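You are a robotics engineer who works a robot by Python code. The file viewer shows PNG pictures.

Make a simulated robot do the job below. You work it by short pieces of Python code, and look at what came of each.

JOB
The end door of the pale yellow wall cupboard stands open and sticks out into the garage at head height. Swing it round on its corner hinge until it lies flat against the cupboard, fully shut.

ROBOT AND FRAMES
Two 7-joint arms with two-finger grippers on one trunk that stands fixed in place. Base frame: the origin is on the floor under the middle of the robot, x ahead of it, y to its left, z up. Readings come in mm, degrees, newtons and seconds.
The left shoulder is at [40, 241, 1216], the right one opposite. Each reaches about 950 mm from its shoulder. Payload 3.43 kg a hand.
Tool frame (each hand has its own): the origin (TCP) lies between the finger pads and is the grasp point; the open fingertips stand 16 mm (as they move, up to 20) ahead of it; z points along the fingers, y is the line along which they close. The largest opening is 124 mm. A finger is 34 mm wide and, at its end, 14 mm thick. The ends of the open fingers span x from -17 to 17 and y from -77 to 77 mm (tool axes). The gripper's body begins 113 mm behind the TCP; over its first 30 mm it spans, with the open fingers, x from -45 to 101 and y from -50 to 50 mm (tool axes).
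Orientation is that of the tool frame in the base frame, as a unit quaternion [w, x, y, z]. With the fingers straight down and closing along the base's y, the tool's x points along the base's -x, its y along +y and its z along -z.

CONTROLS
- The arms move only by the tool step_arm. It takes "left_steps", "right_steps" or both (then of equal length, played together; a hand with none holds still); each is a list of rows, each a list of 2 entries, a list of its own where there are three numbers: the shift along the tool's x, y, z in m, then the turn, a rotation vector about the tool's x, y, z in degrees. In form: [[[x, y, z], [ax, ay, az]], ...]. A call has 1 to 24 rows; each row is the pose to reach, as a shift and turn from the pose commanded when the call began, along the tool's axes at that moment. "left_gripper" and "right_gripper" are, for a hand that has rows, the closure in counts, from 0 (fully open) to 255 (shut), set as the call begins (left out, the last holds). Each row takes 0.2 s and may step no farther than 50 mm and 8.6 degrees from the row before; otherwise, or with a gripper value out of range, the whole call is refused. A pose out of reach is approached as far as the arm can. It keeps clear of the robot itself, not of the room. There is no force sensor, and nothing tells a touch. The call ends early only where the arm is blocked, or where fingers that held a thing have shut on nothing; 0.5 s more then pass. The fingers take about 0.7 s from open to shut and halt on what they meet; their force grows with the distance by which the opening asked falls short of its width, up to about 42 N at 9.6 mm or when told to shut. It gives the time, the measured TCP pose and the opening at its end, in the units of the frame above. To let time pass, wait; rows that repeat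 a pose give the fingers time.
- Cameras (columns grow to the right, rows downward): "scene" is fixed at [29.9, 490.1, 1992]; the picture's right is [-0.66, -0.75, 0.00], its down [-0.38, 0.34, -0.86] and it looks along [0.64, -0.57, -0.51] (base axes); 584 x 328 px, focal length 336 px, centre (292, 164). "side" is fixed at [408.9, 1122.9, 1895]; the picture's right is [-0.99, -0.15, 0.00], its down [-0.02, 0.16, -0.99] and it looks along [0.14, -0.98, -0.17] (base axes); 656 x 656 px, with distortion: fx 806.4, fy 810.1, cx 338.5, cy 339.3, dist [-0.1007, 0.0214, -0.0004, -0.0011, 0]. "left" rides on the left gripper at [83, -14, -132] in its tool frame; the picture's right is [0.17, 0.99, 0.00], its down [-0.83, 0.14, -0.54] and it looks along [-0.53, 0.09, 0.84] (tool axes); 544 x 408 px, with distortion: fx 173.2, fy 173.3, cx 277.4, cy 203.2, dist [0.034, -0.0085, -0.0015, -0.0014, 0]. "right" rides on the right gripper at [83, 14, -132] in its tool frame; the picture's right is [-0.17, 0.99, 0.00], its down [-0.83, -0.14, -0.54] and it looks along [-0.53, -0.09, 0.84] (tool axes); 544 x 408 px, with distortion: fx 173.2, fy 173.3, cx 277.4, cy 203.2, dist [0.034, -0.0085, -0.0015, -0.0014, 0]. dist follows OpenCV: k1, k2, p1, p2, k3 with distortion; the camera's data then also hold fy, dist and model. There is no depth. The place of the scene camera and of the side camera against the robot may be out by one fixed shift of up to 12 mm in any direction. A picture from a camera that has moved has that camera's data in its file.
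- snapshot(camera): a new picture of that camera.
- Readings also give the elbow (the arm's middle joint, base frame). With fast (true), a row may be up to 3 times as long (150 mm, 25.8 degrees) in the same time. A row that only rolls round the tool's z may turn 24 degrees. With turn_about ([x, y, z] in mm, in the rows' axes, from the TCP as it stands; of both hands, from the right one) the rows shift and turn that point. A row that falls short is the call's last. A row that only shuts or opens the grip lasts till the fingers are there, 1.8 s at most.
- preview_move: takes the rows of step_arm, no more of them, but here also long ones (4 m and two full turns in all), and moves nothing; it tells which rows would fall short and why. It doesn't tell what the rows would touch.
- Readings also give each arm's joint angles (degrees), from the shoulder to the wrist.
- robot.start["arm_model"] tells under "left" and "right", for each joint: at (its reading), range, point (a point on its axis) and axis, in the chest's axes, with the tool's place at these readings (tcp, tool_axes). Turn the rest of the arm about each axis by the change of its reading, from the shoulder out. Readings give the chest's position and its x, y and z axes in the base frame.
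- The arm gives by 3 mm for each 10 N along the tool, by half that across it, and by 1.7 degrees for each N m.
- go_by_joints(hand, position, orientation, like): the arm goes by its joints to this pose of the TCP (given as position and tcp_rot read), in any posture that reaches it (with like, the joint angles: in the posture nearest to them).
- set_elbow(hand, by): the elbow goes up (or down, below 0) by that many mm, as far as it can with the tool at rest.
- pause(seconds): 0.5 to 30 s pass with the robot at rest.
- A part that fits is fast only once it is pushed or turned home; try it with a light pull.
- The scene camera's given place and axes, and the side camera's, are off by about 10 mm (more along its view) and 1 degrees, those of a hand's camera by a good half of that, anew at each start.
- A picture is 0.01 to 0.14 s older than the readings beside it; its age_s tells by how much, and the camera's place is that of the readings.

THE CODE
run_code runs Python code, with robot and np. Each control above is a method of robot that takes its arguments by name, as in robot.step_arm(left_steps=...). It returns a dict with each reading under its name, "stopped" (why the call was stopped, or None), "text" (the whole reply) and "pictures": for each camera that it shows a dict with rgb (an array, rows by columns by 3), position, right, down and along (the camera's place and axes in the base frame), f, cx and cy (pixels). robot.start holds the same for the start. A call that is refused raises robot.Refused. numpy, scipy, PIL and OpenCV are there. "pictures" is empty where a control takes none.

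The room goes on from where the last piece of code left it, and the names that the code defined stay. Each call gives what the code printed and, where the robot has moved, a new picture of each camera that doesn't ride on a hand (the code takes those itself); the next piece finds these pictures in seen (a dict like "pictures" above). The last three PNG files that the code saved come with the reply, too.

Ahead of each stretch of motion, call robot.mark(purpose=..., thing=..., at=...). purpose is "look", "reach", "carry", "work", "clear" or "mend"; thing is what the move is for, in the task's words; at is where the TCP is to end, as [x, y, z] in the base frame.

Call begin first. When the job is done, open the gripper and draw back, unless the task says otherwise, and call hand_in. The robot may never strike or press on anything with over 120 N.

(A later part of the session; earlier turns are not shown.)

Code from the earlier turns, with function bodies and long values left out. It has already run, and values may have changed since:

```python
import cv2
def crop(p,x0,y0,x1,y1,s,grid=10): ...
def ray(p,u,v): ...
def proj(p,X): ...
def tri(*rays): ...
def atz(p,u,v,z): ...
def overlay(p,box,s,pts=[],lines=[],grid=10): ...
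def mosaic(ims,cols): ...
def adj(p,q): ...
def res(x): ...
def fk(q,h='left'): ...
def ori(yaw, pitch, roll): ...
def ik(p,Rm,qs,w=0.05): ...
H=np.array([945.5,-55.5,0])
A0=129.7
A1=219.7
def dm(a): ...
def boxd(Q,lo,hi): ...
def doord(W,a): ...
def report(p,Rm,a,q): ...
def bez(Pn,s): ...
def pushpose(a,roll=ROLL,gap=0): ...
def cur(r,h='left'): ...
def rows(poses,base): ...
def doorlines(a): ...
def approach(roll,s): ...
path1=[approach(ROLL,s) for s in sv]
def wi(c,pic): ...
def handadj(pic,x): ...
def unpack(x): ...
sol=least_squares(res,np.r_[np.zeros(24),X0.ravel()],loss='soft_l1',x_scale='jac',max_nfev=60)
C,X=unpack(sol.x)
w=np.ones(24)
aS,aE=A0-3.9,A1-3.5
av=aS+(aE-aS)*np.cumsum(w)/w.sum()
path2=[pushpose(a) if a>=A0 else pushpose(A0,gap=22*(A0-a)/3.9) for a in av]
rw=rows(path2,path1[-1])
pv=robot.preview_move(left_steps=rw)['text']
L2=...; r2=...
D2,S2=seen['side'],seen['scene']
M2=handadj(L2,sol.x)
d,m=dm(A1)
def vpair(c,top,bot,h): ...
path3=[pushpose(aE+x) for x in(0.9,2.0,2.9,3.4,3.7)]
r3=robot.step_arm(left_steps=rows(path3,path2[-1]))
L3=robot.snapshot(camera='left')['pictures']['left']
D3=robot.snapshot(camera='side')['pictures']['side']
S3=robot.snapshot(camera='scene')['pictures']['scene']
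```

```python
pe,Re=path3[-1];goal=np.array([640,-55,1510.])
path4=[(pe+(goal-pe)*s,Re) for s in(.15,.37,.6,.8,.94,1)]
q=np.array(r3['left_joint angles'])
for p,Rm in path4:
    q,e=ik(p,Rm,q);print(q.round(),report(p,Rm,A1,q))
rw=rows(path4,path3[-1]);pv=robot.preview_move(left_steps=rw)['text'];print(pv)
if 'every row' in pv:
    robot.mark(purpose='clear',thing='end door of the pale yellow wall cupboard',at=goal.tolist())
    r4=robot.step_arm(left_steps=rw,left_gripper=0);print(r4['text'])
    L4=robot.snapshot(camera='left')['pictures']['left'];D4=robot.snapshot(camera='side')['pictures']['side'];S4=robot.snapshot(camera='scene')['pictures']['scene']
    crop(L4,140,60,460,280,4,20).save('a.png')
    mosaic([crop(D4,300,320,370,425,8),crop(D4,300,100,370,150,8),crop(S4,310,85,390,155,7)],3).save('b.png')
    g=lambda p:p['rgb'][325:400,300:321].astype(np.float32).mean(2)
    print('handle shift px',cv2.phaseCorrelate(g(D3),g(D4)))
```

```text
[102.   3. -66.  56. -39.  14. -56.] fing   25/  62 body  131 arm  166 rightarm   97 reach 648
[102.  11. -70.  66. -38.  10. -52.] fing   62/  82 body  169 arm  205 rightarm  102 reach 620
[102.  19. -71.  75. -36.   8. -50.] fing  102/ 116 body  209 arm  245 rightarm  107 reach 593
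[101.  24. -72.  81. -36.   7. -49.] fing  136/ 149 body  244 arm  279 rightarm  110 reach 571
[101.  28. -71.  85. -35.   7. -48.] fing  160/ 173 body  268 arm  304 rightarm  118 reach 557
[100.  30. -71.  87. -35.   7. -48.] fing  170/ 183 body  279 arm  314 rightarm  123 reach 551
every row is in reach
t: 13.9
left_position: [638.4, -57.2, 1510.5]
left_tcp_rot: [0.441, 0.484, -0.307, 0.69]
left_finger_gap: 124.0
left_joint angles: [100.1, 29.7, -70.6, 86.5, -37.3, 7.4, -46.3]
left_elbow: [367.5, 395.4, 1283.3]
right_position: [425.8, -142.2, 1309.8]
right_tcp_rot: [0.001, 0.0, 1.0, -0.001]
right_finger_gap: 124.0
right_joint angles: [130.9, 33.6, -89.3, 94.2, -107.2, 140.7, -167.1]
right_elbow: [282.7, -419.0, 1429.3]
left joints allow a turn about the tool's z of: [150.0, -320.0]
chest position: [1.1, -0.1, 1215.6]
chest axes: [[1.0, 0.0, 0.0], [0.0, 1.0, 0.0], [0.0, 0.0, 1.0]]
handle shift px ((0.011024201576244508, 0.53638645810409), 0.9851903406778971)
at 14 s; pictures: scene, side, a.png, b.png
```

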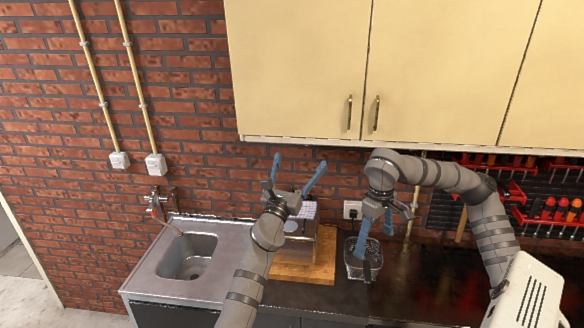

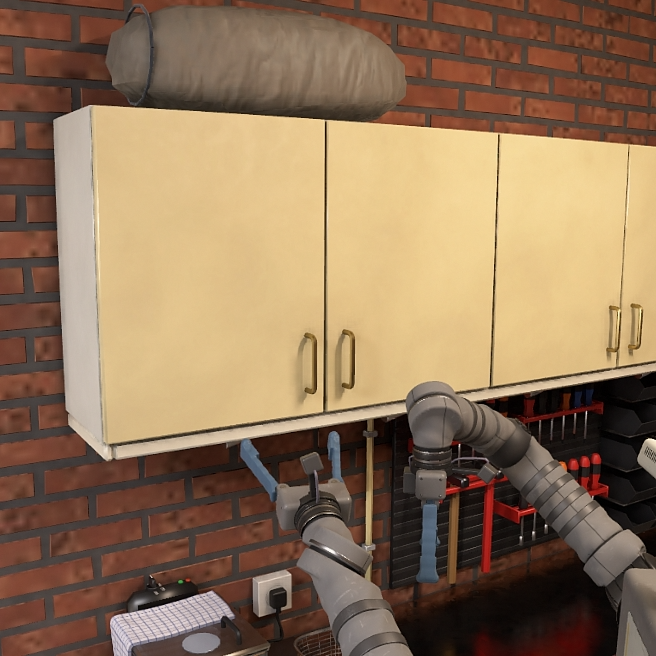

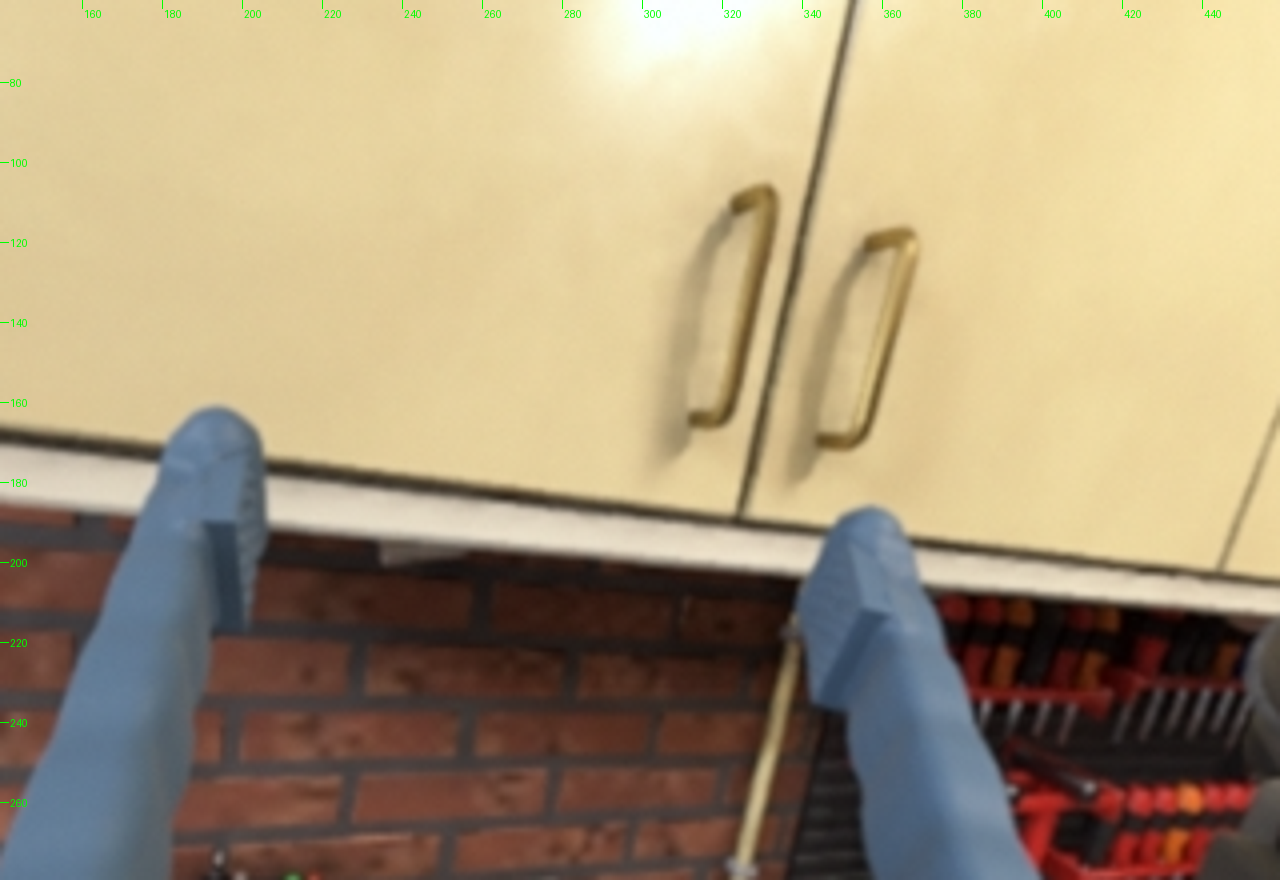

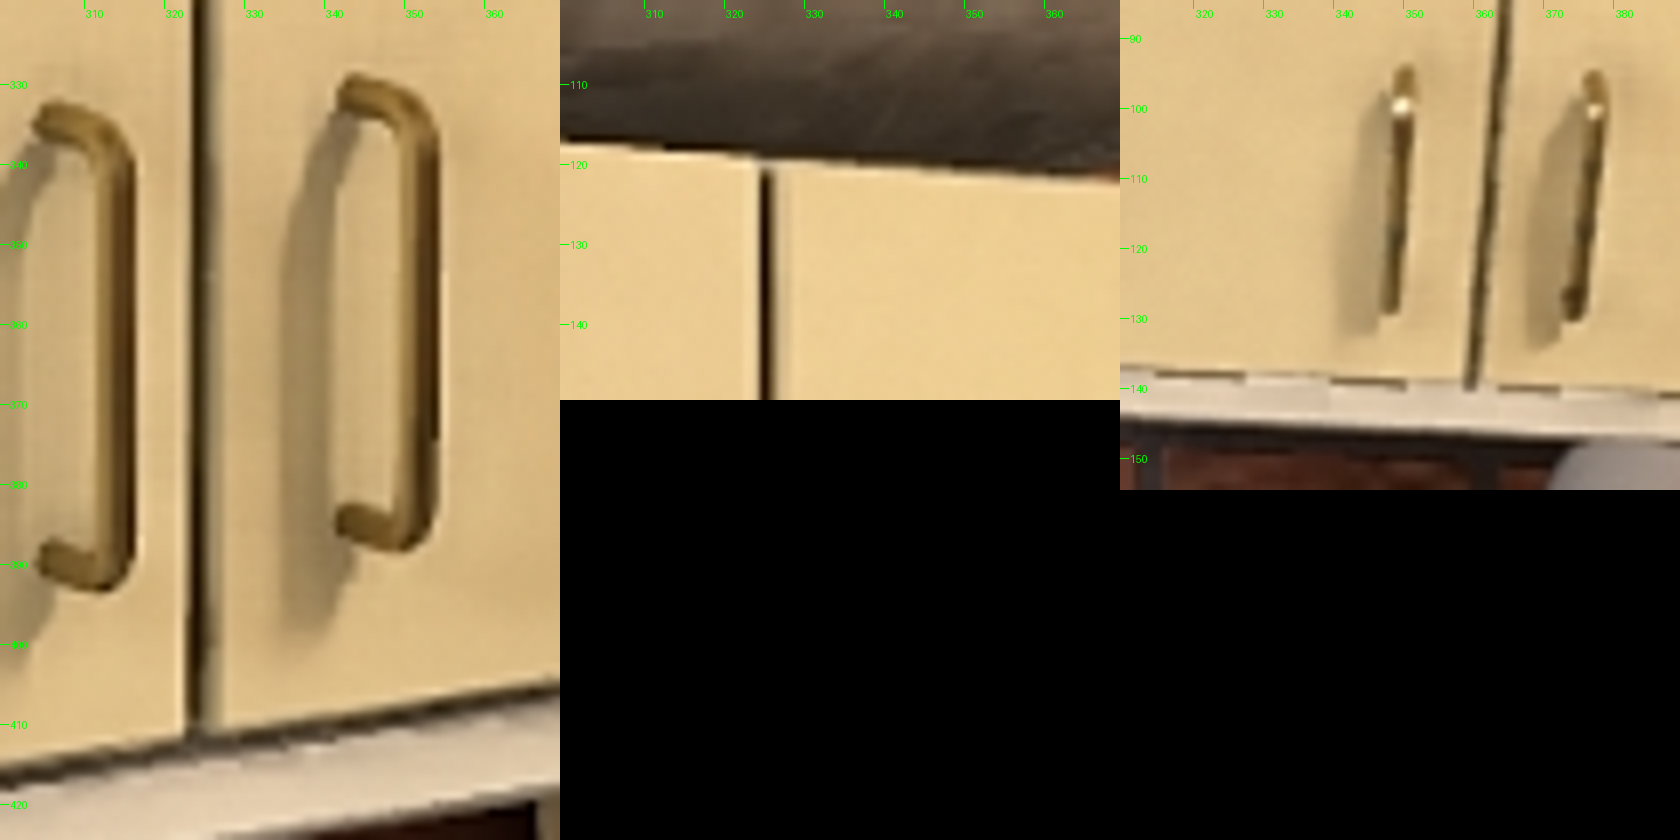

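Request:
hand_in()

```text
Handed in.
```

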